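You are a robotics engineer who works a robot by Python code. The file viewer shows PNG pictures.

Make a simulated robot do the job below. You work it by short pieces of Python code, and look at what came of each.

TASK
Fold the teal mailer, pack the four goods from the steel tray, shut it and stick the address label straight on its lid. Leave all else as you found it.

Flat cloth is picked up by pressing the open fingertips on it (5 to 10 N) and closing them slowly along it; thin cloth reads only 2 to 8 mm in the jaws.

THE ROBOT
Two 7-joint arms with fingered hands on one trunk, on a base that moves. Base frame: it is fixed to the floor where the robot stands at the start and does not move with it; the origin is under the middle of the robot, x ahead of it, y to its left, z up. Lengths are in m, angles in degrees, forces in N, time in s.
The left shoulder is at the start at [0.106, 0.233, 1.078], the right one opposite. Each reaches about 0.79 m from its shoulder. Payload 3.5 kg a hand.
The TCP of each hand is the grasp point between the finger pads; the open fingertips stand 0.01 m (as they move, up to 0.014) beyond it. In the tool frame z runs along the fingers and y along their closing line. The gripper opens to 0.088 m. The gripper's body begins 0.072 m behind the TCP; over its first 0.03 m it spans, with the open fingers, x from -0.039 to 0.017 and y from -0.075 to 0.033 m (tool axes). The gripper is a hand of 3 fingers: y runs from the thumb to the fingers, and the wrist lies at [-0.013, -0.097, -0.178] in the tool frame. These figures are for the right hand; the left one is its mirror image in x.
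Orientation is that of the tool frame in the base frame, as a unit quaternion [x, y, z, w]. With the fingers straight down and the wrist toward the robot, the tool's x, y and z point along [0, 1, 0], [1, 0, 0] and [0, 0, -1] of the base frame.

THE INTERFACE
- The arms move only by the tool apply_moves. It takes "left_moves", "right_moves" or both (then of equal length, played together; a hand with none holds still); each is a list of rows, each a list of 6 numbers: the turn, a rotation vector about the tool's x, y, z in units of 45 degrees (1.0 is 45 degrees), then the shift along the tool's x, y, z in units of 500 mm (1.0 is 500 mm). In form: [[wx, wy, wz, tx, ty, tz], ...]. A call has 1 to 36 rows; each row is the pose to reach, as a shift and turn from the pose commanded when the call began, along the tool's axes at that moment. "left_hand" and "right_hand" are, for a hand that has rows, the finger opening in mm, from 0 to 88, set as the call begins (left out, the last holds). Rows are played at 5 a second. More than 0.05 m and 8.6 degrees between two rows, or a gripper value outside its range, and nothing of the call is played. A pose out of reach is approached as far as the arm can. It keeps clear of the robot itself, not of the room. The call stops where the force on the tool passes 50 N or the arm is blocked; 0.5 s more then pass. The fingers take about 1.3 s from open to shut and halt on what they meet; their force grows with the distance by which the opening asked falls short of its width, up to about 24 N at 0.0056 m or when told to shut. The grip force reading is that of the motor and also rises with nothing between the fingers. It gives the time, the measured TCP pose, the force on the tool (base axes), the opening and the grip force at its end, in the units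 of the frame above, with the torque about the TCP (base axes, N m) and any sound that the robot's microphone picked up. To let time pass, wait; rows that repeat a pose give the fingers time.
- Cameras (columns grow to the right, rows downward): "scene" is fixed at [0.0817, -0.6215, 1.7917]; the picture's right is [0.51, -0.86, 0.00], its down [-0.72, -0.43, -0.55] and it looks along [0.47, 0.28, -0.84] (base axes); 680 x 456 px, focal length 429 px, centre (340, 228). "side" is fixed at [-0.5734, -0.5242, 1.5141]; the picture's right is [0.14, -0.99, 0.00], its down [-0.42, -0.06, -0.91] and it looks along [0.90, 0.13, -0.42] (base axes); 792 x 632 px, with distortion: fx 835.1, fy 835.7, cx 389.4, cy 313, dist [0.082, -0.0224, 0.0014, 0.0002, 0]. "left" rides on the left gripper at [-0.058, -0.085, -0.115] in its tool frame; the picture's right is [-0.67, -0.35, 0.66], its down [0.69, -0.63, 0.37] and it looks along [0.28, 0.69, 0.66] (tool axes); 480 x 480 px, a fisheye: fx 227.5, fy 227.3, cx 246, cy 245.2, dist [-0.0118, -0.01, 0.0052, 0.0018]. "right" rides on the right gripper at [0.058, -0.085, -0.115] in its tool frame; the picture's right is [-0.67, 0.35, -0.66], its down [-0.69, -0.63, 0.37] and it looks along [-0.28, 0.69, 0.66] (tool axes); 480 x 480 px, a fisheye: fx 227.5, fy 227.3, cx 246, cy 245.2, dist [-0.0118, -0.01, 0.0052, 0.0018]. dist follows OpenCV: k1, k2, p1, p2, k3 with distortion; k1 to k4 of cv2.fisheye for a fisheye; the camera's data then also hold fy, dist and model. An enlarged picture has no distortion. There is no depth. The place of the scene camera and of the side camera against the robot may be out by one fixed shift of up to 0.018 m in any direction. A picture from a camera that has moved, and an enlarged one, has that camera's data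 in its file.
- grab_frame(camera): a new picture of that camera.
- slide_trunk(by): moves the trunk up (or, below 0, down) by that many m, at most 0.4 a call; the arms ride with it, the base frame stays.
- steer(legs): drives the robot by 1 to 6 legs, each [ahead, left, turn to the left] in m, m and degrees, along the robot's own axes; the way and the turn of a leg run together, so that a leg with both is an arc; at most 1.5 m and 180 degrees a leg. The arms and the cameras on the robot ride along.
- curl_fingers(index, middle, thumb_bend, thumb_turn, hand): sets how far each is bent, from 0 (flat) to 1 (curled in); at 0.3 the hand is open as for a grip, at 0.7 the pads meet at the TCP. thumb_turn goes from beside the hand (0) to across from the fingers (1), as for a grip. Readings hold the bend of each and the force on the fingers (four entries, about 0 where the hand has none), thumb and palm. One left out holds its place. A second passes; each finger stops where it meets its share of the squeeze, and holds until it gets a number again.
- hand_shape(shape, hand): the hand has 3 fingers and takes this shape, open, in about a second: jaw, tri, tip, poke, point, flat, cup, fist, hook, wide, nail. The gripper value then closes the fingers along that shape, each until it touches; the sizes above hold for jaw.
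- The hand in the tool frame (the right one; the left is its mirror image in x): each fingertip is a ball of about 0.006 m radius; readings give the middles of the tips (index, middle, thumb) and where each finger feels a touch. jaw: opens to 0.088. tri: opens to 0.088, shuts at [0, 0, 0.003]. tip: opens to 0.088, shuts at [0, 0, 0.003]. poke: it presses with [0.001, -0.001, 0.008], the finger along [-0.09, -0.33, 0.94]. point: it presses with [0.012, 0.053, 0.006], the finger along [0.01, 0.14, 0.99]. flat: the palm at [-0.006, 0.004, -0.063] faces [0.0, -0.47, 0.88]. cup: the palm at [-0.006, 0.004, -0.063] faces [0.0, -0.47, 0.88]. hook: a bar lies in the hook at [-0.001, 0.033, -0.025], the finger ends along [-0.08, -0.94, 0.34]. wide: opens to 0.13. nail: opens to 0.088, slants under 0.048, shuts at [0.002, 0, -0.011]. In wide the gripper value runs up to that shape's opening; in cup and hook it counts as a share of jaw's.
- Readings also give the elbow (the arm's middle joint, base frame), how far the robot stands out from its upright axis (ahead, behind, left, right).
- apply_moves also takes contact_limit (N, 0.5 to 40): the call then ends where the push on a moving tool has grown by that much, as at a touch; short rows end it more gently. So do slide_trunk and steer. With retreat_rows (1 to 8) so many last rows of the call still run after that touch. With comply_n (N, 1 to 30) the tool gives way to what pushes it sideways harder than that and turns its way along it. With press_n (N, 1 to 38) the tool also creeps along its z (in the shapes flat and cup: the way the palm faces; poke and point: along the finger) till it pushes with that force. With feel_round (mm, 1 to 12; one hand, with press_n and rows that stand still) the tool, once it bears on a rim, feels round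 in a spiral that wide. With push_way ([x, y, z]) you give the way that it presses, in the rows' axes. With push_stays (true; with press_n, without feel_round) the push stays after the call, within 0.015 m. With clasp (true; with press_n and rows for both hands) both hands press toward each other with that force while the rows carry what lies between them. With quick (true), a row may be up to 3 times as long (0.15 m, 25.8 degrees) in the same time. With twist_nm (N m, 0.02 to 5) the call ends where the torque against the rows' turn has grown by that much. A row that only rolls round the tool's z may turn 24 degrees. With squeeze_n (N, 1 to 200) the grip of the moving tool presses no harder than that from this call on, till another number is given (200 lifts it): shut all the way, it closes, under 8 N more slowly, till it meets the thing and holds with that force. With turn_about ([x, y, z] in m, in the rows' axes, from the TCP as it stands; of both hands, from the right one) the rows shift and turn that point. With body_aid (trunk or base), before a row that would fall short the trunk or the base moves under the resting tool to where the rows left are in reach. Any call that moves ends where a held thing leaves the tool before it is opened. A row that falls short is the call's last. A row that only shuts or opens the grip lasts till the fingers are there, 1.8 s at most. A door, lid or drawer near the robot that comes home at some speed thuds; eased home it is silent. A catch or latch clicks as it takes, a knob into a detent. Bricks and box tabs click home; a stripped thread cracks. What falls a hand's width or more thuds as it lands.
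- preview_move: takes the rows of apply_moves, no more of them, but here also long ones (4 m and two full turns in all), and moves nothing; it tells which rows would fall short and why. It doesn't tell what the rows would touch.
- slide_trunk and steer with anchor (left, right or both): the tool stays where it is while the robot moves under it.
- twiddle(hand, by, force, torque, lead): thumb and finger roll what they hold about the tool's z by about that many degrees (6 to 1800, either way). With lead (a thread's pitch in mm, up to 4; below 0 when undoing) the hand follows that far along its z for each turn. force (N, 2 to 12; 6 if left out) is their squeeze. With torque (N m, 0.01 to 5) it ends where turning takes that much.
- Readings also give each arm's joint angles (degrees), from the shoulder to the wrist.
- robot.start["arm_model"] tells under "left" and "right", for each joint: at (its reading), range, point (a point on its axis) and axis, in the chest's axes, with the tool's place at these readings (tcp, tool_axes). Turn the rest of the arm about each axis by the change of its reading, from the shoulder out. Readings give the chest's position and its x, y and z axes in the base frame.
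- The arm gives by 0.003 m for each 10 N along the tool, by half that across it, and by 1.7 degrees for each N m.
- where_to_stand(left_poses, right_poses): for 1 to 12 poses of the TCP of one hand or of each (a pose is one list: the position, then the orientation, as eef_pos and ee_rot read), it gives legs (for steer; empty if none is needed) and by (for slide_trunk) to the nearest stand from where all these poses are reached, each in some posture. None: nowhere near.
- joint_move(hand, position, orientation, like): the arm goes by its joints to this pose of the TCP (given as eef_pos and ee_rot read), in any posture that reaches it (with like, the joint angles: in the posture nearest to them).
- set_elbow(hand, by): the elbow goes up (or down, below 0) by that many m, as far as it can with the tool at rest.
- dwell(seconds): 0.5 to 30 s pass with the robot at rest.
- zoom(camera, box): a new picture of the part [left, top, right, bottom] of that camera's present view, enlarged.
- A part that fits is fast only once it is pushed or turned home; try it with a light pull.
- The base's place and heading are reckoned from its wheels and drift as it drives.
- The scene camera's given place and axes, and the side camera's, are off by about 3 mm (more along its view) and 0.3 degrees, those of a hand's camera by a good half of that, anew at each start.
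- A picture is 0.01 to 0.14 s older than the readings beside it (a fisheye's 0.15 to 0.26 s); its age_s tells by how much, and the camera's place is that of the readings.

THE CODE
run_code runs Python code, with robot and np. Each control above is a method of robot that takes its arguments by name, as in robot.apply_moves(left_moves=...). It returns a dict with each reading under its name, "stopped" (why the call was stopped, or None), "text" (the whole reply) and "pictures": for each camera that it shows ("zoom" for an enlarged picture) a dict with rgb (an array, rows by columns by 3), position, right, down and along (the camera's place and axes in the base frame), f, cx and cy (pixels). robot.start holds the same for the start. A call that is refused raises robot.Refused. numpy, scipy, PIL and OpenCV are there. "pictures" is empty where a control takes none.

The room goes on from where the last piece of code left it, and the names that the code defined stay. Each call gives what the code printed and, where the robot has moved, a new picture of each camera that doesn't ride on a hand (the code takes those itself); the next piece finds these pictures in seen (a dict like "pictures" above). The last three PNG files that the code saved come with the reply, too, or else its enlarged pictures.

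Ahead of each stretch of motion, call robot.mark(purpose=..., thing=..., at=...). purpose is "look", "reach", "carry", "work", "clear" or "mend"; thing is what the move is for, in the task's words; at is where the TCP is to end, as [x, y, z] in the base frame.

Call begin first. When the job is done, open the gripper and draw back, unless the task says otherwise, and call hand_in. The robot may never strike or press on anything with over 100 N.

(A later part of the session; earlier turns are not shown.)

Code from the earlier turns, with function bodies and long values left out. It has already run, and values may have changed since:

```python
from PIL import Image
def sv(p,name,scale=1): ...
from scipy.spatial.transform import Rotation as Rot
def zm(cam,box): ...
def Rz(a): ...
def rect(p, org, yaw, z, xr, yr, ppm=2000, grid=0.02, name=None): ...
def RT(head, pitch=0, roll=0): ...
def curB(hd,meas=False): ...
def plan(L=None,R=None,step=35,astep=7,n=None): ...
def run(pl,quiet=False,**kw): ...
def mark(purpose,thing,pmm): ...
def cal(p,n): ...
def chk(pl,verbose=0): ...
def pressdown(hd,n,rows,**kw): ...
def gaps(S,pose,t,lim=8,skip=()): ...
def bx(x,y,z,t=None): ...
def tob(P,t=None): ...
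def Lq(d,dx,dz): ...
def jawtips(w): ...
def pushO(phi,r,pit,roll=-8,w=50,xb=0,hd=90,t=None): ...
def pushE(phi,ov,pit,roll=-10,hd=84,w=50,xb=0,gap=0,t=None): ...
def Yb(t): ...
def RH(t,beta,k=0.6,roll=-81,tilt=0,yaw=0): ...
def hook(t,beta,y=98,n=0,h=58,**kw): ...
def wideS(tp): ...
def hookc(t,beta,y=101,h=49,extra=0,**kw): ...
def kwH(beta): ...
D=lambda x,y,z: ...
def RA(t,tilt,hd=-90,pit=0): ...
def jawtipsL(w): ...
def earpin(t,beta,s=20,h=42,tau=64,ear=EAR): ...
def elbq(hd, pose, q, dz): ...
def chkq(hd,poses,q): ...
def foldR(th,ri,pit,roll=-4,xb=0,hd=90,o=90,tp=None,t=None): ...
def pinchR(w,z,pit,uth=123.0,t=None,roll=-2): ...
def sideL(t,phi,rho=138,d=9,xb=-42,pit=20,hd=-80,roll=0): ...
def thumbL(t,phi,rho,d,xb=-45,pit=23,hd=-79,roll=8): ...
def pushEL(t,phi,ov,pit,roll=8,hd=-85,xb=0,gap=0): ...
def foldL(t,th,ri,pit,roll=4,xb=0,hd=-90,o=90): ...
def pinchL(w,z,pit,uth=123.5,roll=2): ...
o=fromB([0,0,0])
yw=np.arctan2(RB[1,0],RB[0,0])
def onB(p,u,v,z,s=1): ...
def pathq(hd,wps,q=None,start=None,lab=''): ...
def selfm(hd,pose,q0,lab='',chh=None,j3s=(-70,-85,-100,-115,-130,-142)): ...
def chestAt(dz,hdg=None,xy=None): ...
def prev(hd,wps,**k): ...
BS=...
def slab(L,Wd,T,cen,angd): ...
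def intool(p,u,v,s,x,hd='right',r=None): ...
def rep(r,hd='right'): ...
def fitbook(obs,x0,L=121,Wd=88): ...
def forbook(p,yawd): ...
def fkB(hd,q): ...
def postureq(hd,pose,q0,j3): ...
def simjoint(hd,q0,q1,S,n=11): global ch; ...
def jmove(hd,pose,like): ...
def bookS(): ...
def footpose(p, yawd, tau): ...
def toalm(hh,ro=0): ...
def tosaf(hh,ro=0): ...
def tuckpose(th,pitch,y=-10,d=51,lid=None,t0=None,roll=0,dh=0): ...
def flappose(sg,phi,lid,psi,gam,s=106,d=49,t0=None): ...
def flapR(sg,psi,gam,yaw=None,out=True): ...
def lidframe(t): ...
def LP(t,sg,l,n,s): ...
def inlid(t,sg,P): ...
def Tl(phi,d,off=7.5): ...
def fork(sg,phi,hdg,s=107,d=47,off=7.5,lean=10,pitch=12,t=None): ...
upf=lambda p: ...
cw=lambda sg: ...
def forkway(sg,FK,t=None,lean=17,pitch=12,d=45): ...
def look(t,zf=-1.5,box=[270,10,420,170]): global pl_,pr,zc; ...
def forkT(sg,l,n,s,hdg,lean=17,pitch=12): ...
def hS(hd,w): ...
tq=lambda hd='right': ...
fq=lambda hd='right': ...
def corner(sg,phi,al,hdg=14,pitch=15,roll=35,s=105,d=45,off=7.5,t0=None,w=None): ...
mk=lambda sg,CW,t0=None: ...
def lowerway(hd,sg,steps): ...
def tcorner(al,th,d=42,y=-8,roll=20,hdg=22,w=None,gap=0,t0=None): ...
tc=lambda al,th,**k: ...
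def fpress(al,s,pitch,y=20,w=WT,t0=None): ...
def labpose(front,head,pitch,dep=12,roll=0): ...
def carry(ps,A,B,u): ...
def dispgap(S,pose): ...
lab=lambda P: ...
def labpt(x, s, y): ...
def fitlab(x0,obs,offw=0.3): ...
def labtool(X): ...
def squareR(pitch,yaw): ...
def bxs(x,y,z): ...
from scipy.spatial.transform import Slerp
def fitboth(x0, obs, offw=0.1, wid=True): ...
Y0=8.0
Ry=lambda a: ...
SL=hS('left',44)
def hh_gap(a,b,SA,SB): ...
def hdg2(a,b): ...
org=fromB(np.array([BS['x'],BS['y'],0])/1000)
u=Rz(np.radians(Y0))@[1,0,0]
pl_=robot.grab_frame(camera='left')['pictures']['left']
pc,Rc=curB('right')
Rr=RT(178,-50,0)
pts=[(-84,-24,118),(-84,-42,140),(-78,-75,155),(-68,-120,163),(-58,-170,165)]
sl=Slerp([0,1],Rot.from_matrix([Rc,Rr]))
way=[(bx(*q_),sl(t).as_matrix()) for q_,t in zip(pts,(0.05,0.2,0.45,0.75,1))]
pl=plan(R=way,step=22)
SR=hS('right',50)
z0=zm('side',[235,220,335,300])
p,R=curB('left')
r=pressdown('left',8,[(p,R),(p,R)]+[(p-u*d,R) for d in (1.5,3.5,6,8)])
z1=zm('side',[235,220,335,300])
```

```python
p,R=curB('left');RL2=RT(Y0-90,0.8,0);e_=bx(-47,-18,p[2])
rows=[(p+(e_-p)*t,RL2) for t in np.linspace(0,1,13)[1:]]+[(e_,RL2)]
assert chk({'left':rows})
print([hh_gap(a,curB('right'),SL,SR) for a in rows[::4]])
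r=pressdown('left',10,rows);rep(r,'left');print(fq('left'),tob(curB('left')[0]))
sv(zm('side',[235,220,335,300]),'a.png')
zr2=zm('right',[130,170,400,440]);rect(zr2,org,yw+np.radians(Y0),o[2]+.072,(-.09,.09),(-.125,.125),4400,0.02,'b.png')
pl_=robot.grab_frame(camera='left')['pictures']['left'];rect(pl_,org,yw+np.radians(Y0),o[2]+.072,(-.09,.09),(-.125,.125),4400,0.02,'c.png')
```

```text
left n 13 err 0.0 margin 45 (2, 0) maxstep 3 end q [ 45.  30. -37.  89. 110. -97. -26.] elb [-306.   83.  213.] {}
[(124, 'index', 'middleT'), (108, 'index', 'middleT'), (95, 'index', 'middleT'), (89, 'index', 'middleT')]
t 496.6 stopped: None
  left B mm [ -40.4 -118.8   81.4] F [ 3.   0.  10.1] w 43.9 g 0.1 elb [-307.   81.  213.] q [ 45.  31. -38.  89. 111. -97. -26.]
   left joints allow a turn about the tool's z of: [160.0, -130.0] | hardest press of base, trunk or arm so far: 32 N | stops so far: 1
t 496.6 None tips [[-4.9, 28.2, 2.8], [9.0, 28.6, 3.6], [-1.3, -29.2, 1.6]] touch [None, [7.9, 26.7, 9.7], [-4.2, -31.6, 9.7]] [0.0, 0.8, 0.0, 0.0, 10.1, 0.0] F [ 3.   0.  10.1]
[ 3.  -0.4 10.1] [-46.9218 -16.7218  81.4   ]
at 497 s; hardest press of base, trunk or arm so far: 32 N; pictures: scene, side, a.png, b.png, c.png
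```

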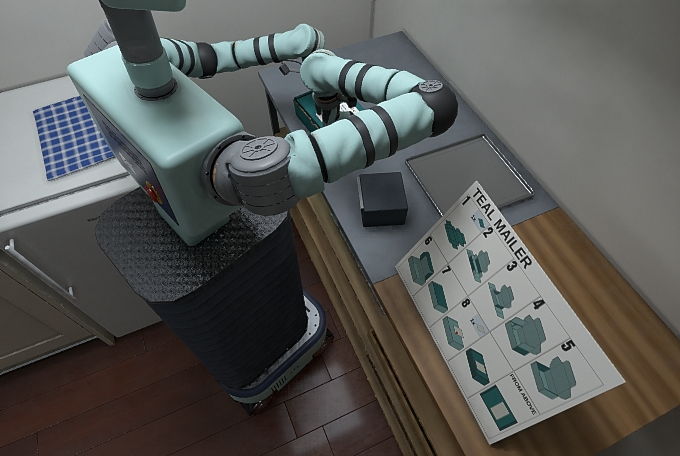

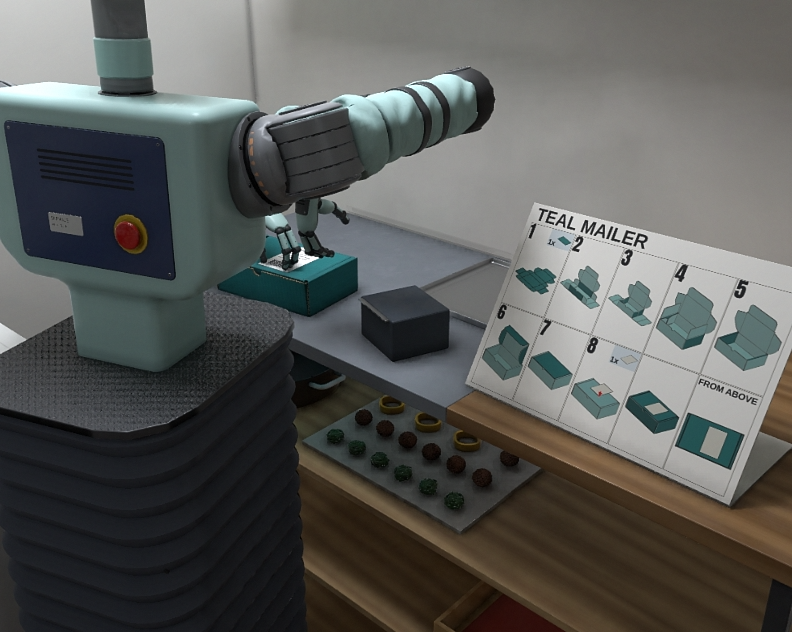

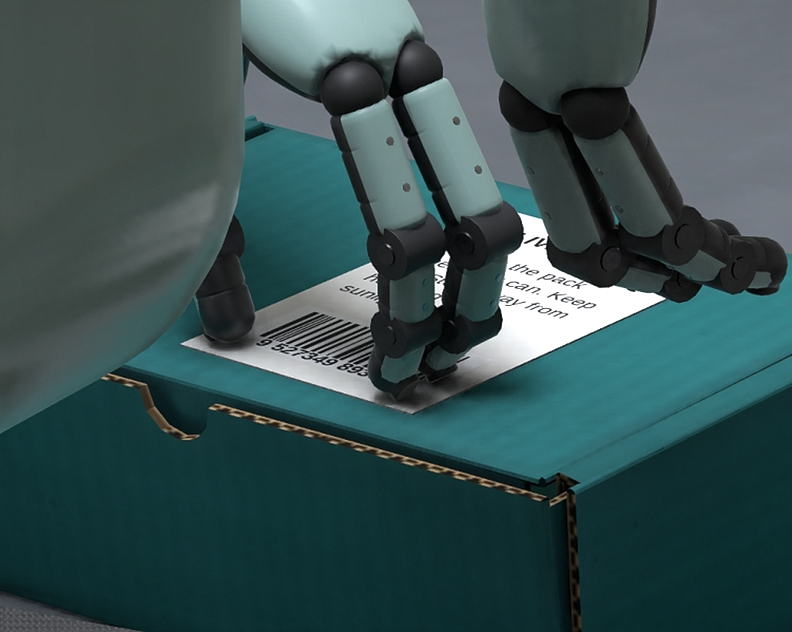

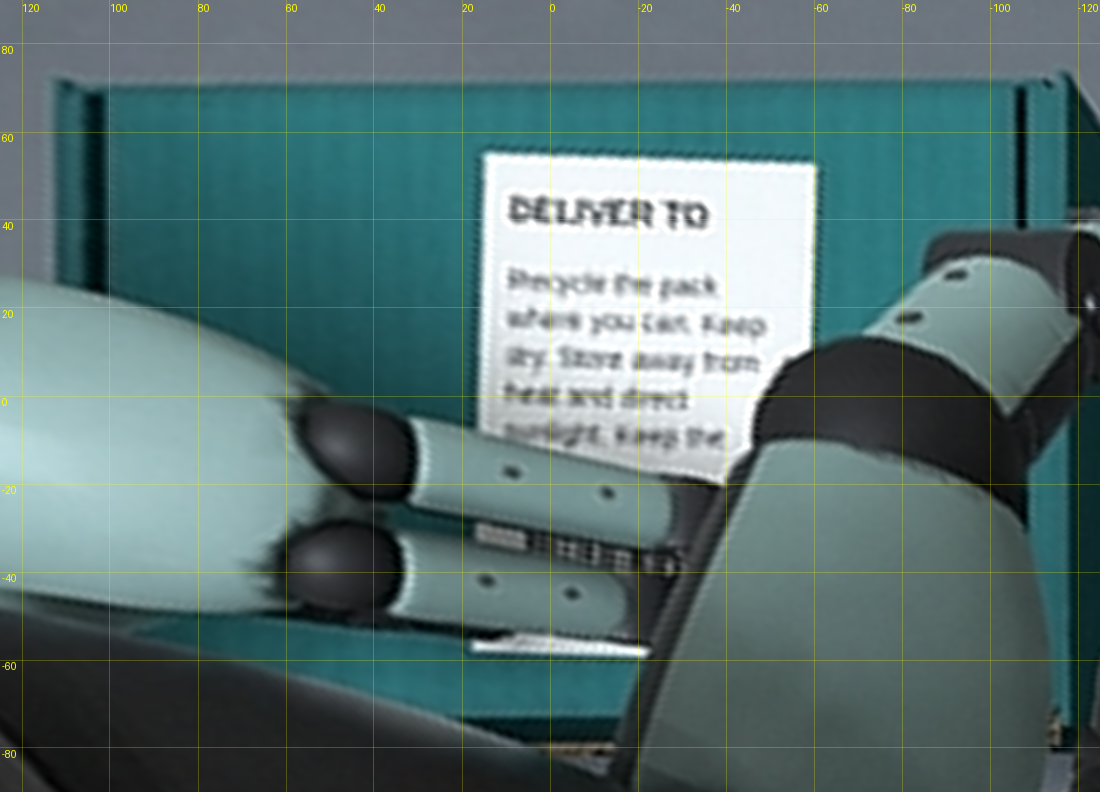

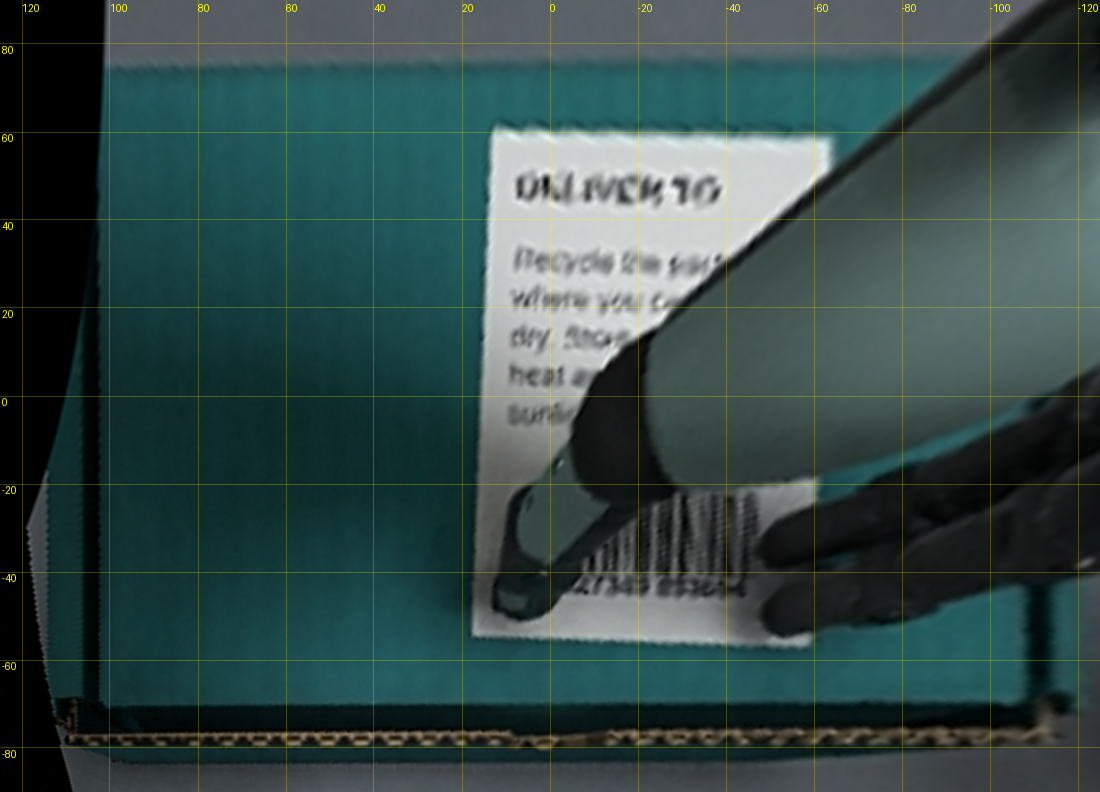

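```python
p,R=curB('left');RL3=RT(Y0-90,0.0,0);a_=bx(-47,-30,p[2]);e_=bx(41,-34,p[2])
rows=[(p+(a_-p)*t,RL3) for t in (0.3,0.65,1)]+[(a_+(e_-a_)*t,RL3) for t in np.linspace(0,1,14)[1:]]
assert chk({'left':rows})
print([hh_gap(a,curB('right'),SL,SR) for a in rows[::4]])
mark('work','address label',e_)
r=pressdown('left',11,rows,left_hand=18);rep(r,'left');print(fq('left'),tob(curB('left')[0]))
sv(zm('side',[235,220,335,300]),'a.png')
pl_=robot.grab_frame(camera='left')['pictures']['left'];rect(pl_,org,yw+np.radians(Y0),o[2]+.072,(-.09,.09),(-.125,.125),4400,0.02,'c.png')
```

```text
left n 16 err 0.0 margin 41 (2, 15) maxstep 3 end q [ 59.  18. -37.  58. 110. -97. -39.] elb [-234.   26.  251.] {}
[(86, 'index', 'middleT'), (81, 'index', 'middleT'), (93, 'index', 'middleT'), (110, 'index', 'middleT')]
t 500.2 stopped: None
  left B mm [  48.3 -125.3   82.4] F [-2.3  0.7 11.6] w 17.5 g 0.1 elb [-239.   27.  250.] q [ 58.  19. -37.  59. 110. -97. -38.]
   left joints allow a turn about the tool's z of: [30.0, -160.0] | hardest press of base, trunk or arm so far: 32 N | stops so far: 1
t 500.2 None tips [[-4.7, 14.3, 3.4], [8.3, 14.4, 2.7], [0.0, -15.6, 2.7]] touch [None, [8.3, 13.1, 9.9], [-3.5, -17.7, 10.3]] [0.0, 0.3, 0.1, 0.0, 10.5, 0.0] F [-2.3  0.7 11.6]
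[-2.2  1.  11.6] [ 40.0079 -35.5378  82.4   ]
at 500 s; hardest press of base, trunk or arm so far: 32 N; pictures: scene, side, a.png, c.png
```

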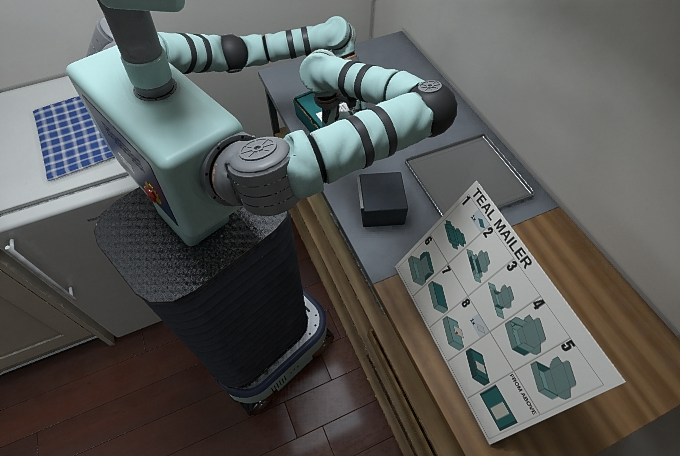

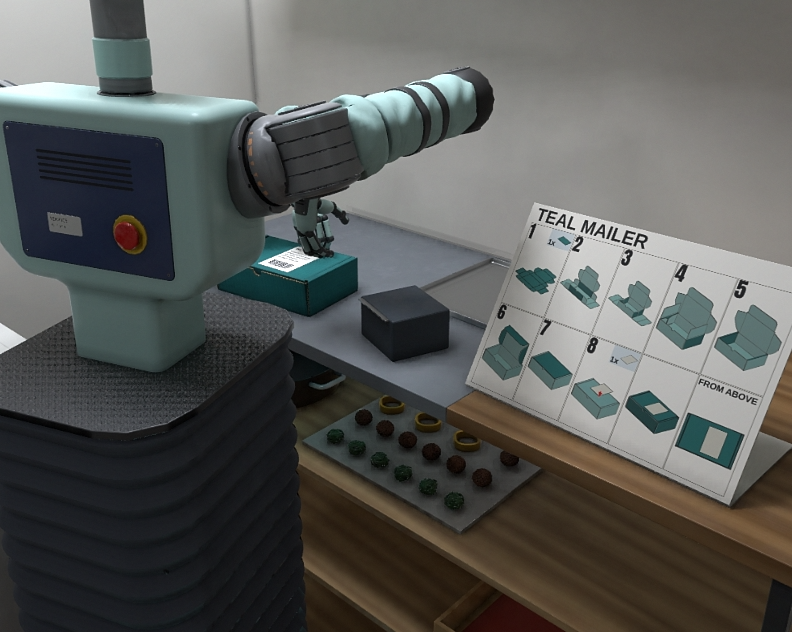

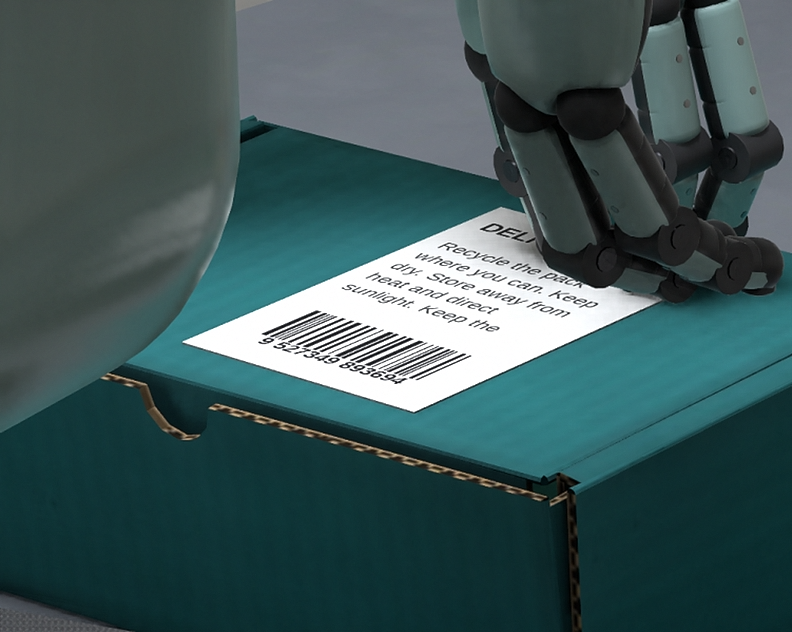

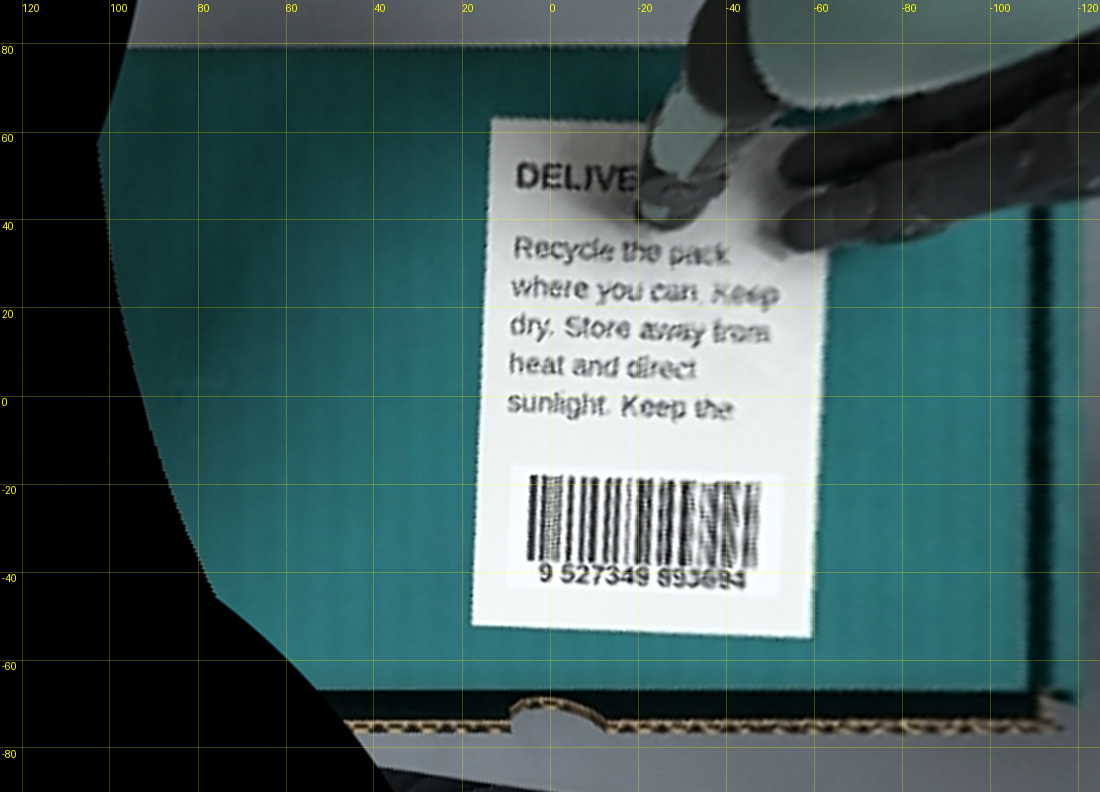

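```python
p,R=curB('left');RL4=RT(Y0-90,-3.0,0);e_=bx(-48,-33,p[2])
rows=[(p,RT(Y0-90,-1.5,0))]+[(p+(e_-p)*t,RL4) for t in np.linspace(0,1,14)[1:]]
assert chk({'left':rows})
mark('work','address label',e_)
r=pressdown('left',10,rows);rep(r,'left');print(fq('left'),tob(curB('left')[0]))
sv(zm('side',[235,220,335,300]),'a.png')
p,R=curB('left')
wl=[(p+[0,0,25],R),(bx(-42,-15,140),R),(bx(-20,40,185),RT(Y0-85,0,0)),(bx(10,110,205),RT(Y0-80,0,0))]
pc,Rc=curB('right');wr=[(pc+[5,-40,35],Rc)]
plf=plan(L=wl,R=wr,step=24);print(chk(plf,2))
```

```text
left n 14 err 0.0 margin 41 (2, 0) maxstep 3 end q [ 48.  29. -41.  89. 107. -97. -22.] elb [-295.   76.  221.] {}
t 503.6 stopped: None
  left B mm [ -38.3 -134.3   81.1] F [2.7 0.1 7.5] w 18.9 g 0.0 elb [-301.   78.  222.] q [ 47.  30. -41.  91. 108. -96. -22.]
   left joints allow a turn about the tool's z of: [160.0, -120.0] | hardest press of base, trunk or arm so far: 32 N | stops so far: 1
t 503.6 None tips [[-5.6, 15.5, 2.9], [8.3, 14.4, 2.7], [0.3, -16.0, 3.2]] touch [[-8.4, 16.1, 9.6], [6.8, 13.0, 9.1], None] [6.9, 1.1, 0.0, 0.0, 0.1, 0.0] F [2.7 0.1 7.5]
[ 2.7 -0.3  7.5] [-46.9445 -32.4192  81.1   ]
   0 [ -38. -134.  103.] [ 49.  31. -41.  92. 110. -97. -20.] [-291.   84.  231.]
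   2 [ -36. -115.  141.] [  53.   35.  -40.   93.  116. -100.  -17.] [-287.  100.  255.]
   4 [-27. -82. 167.] [  54.   39.  -37.   91.  121. -102.  -17.] [-291.  115.  271.]
   6 [-18. -46. 188.] [  56.   42.  -34.   87.  126. -104.  -18.] [-295.  127.  287.]
   8 [ -7.  -6. 199.] [  58.   44.  -33.   81.  128. -106.  -21.] [-296.  134.  300.]
left n 10 err 0.0 margin 34 (5, 9) maxstep 4 end q [  59.   45.  -32.   77.  130. -107.  -22.] elb [-295.  137.  307.] {}
   0 [ -30. -276.  169.] [ 91.  41. -87. 119. 106. -99. -29.] [  -7. -522.  427.]
   2 [ -29. -284.  176.] [ 91.  43. -86. 121. 107. -99. -30.] [  -7. -531.  433.]
   4 [ -28. -292.  183.] [ 92.  45. -86. 123. 108. -99. -30.] [  -8. -540.  439.]
   6 [ -27. -300.  190.] [  92.   47.  -86.  124.  109. -100.  -30.] [  -9. -549.  444.]
   8 [ -26. -308.  197.] [  93.   49.  -85.  125.  110. -100.  -31.] [ -10. -558.  450.]
right n 10 err 0.0 margin 18 (4, 9) maxstep 1 end q [  93.   50.  -85.  126.  111. -100.  -31.] elb [ -11. -563.  452.] {}
True
at 504 s; hardest press of base, trunk or arm so far: 32 N; pictures: scene, side, a.png
```

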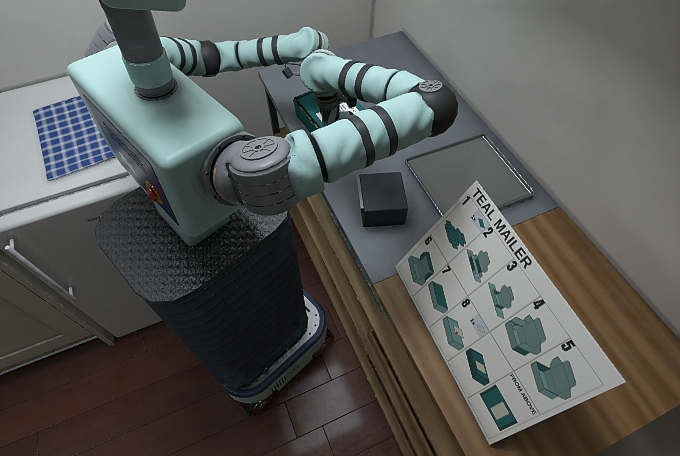

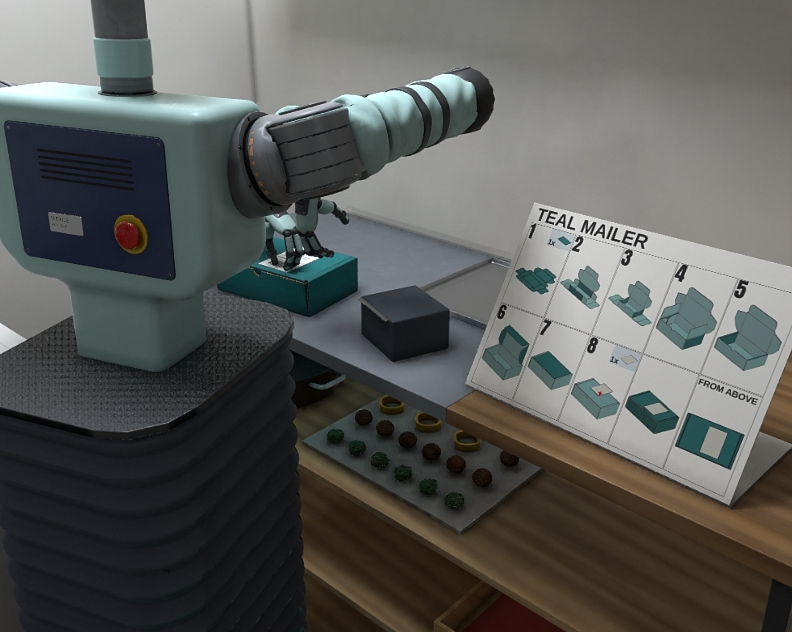

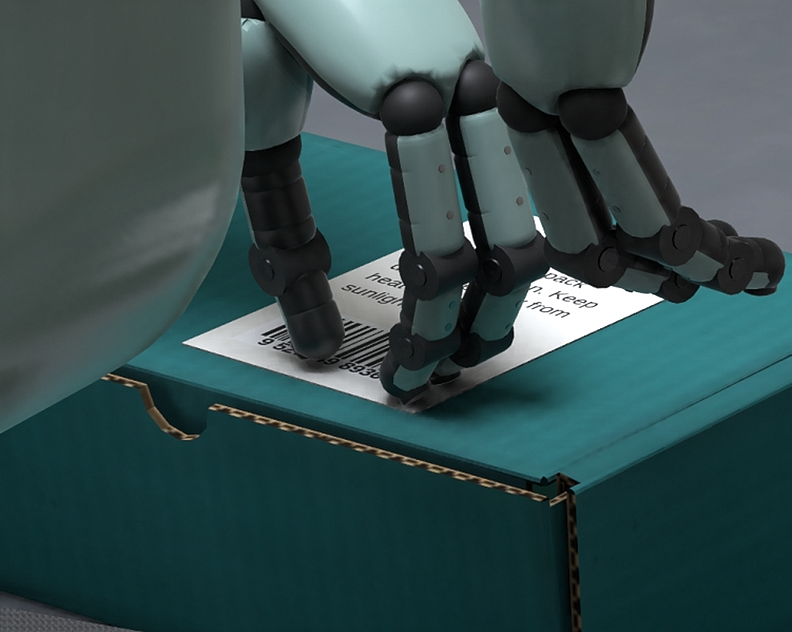

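```python
mark('clear','teal mailer',plf['left'][-1][0])
r=run(plf,left_hand=80,right_hand=80);rep(r,'left');rep(r)
zs=cal(zm('side',[205,215,375,335]),'side');sv(zs,'a.png',1.4)
pl_=robot.grab_frame(camera='left')['pictures']['left'];pr=robot.grab_frame(camera='right')['pictures']['right'];sv(pl_,'b.png',2);sv(pr,'c.png',2)
```

```text
t 506.7 stopped: None
  left B mm [ -2.   15.8 203.7] F [ 0.7 -0.7 -0.6] w 79.9 g 0.1 elb [-298.  140.  316.] q [  59.   46.  -34.   79.  130. -106.  -22.]
  right B mm [ -23.2 -313.2  200.4] F [ 0.5  0.2 -0.8] w 79.9 g 0.1 elb [ -10. -568.  455.] q [ 93.  51. -85. 127. 110. -99. -31.]
   left joints allow a turn about the tool's z of: [50.0, -150.0] | right joints allow a turn about the tool's z of: [60.0, -210.0] | hardest press of base, trunk or arm so far: 32 N | stops so far: 1
t 506.7 None tips [[-5.2, 44.6, 4.7], [9.1, 44.8, 3.3], [1.7, -47.4, 1.7]] touch None [0.0, 0.1, 0.1, 0.0, 0.0, 0.0] F [ 0.7 -0.7 -0.6]
t 506.7 None tips [[4.7, 44.8, 4.0], [-8.3, 46.1, 2.9], [0.1, -46.9, 1.0]] touch None [0.1, 0.0, 0.0, 0.0, 0.1, 0.0] F [ 0.5  0.2 -0.8]
at 507 s; hardest press of base, trunk or arm so far: 32 N; pictures: scene, side, a.png, b.png, c.png
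```

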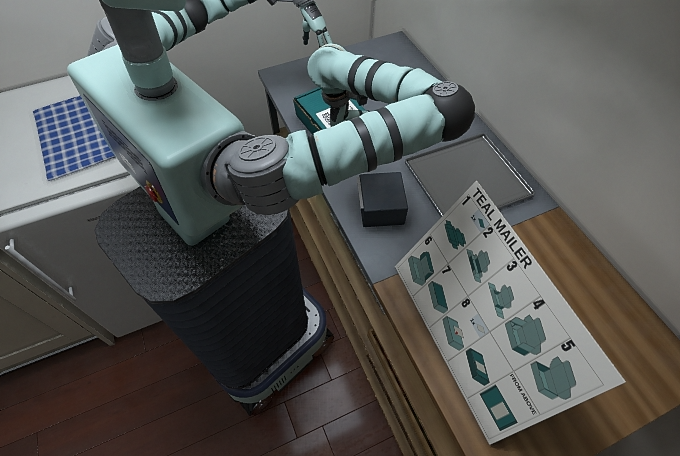

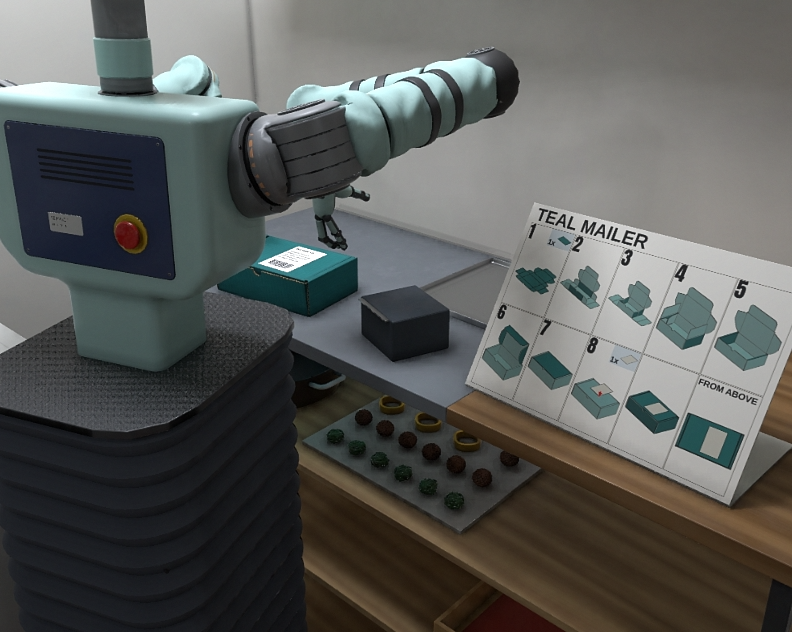

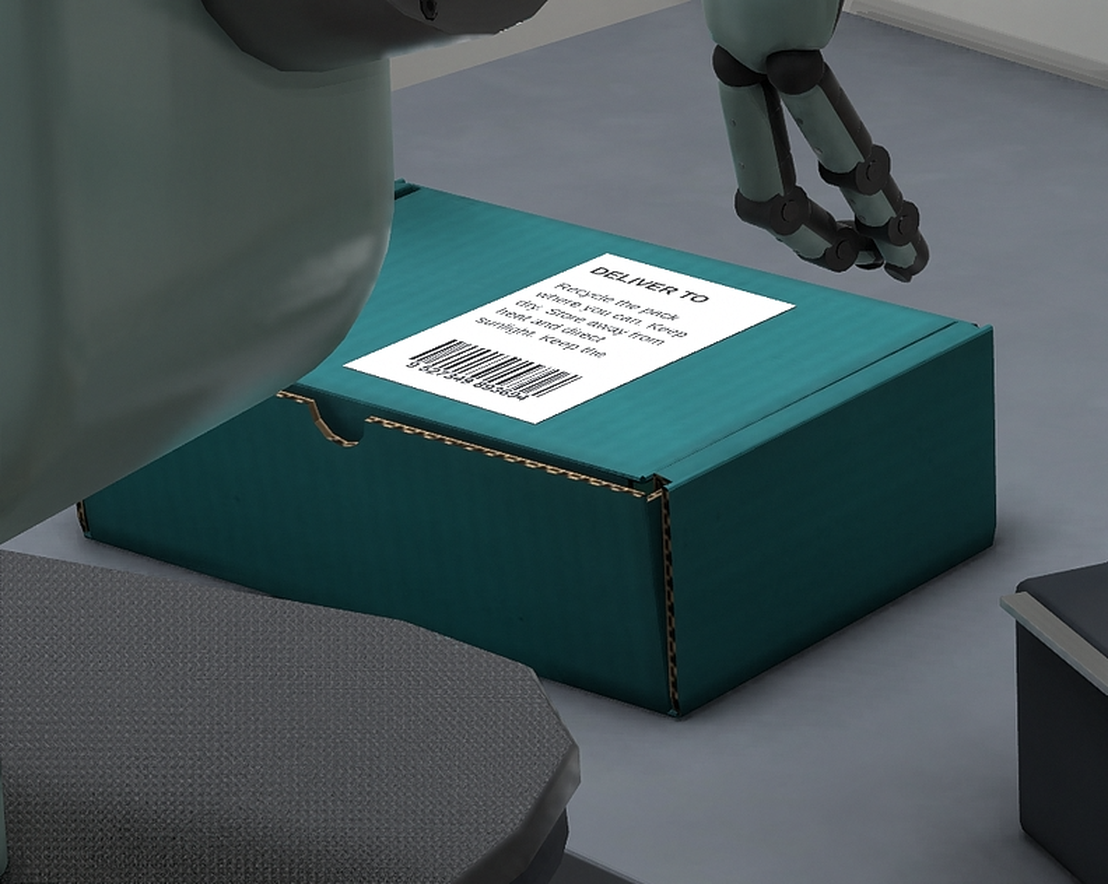

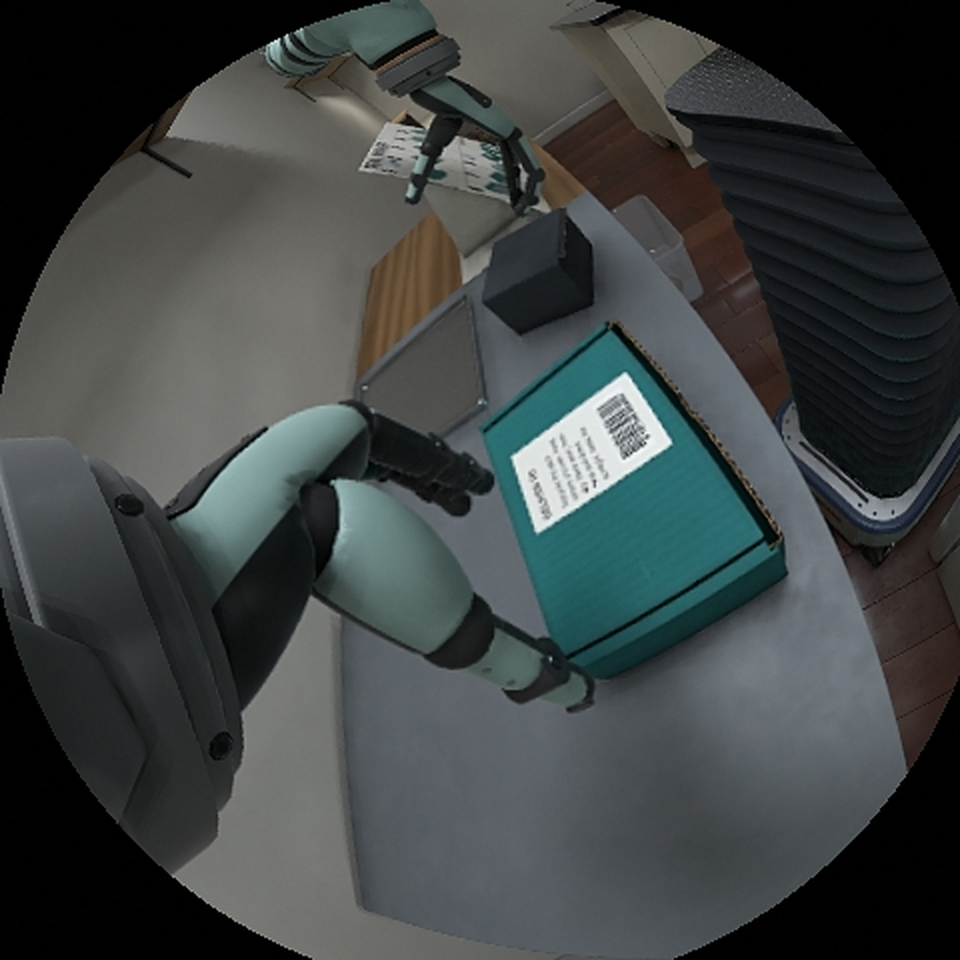

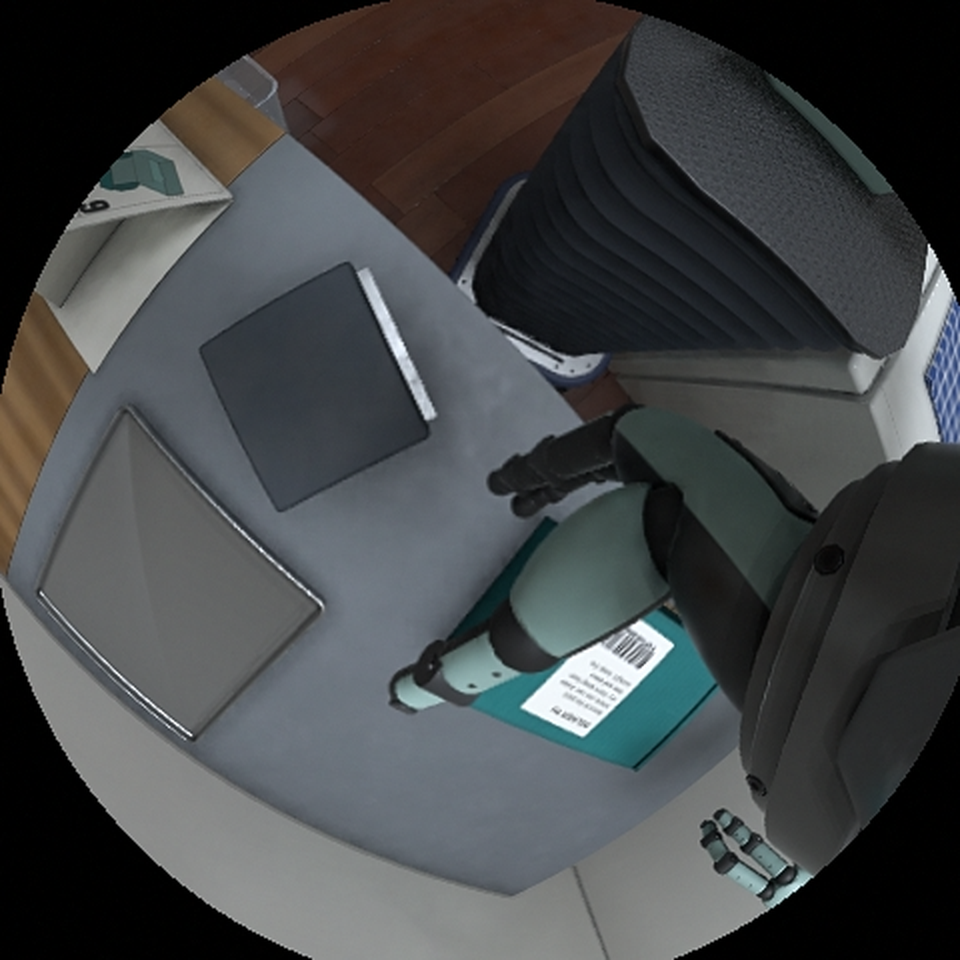

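```python
P=[onB(zs,u_,v_,72,1.4) for u_,v_ in [(344,366),(535,424),(796,305),(607,253)]]
Lc=[onB(zs,u_,v_,71.5,1.4) for u_,v_ in [(640,479),(957,321),(419,187)]]
print('label sides',hdg2(P[0],P[3]),hdg2(P[1],P[2]),'ends',hdg2(P[1],P[0]),hdg2(P[2],P[3]));print('lid',hdg2(Lc[0],Lc[1]),hdg2(Lc[1],Lc[2]))
print('label centre rel lid',(Rz(np.radians(-8.3))@(np.mean(P,0)-(Lc[0]+Lc[2])/2)).round(1))
rect(pl_,org,yw+np.radians(Y0),o[2]+.072,(-.09,.09),(-.125,.125),4000,0.02,'a.png')
s0=robot.start['pictures']
Image.fromarray(np.vstack([s0['scene']['rgb'],seen['scene']['rgb']])).resize((884,1186)).save('b.png')
Image.fromarray(np.hstack([s0['side']['rgb'],seen['side']['rgb']])).save('c.png')
```

```text
label sides (7.3, 116.4) (7.1, 116.7) ends (95.8, 76.2) (96.0, 76.4)
lid (8.4, 147.9) (98.3, 213.8)
label centre rel lid [ -0.2 -19.9   0.5]
at 507 s; hardest press of base, trunk or arm so far: 32 N; pictures: a.png, b.png, c.png
```

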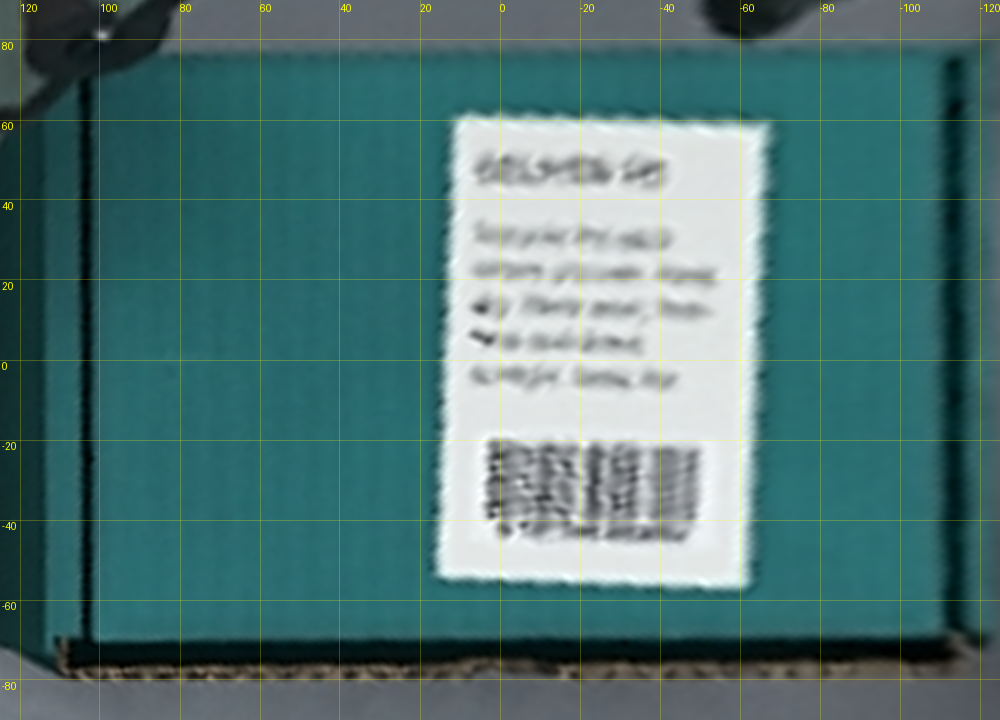

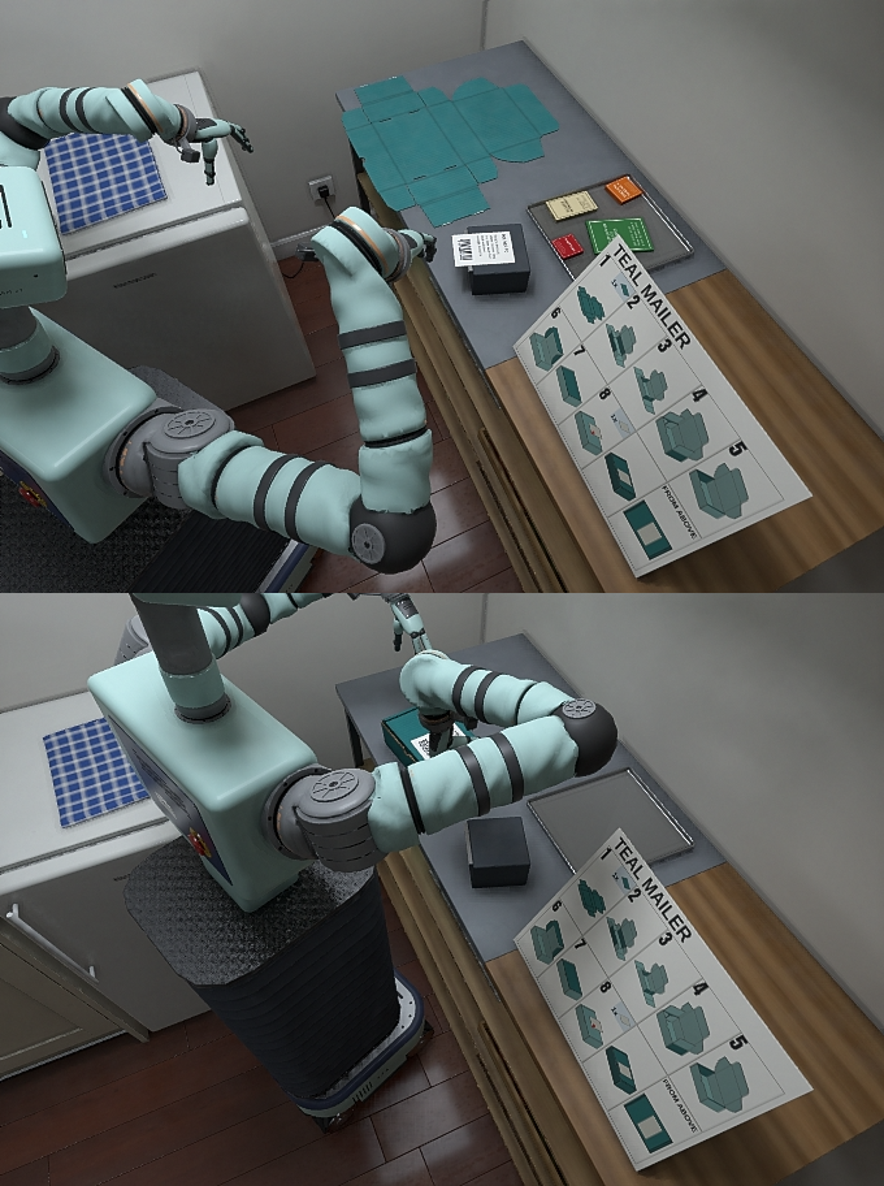

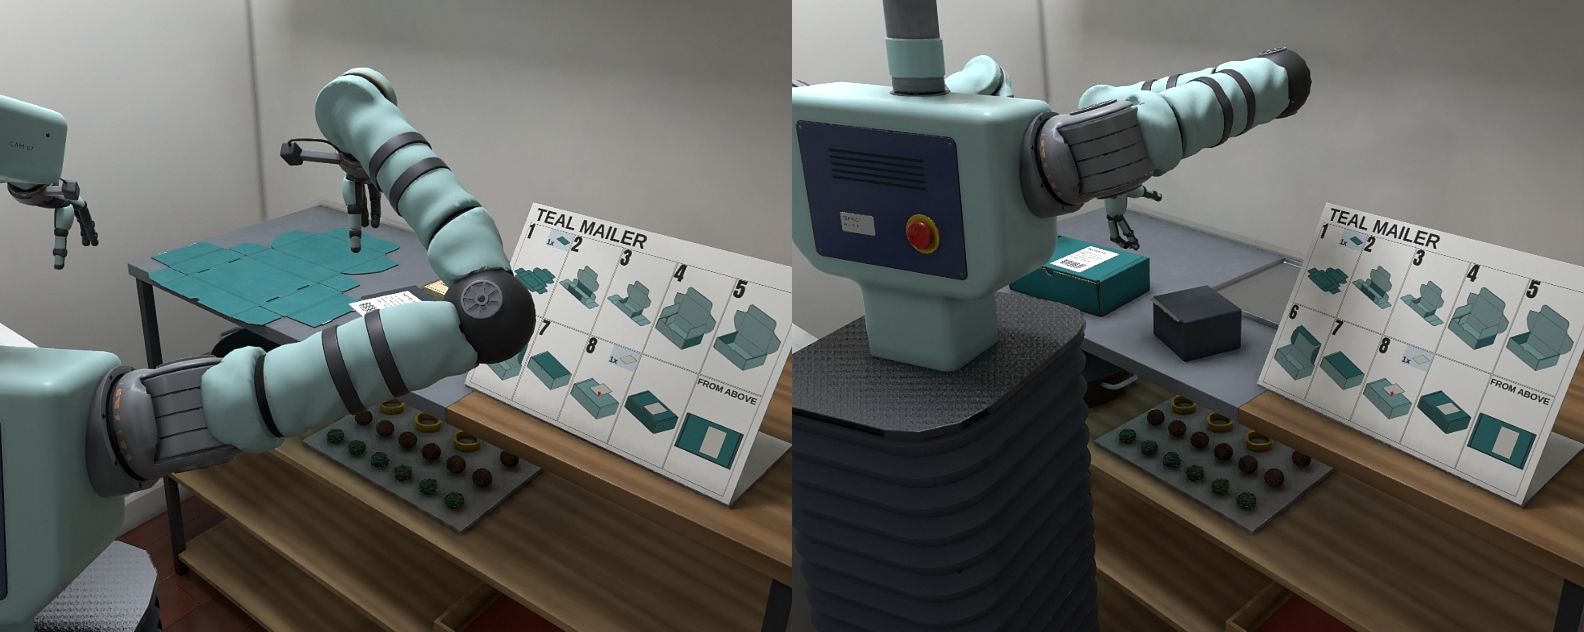

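Request:
hand_in()

```text
Handed in.
```

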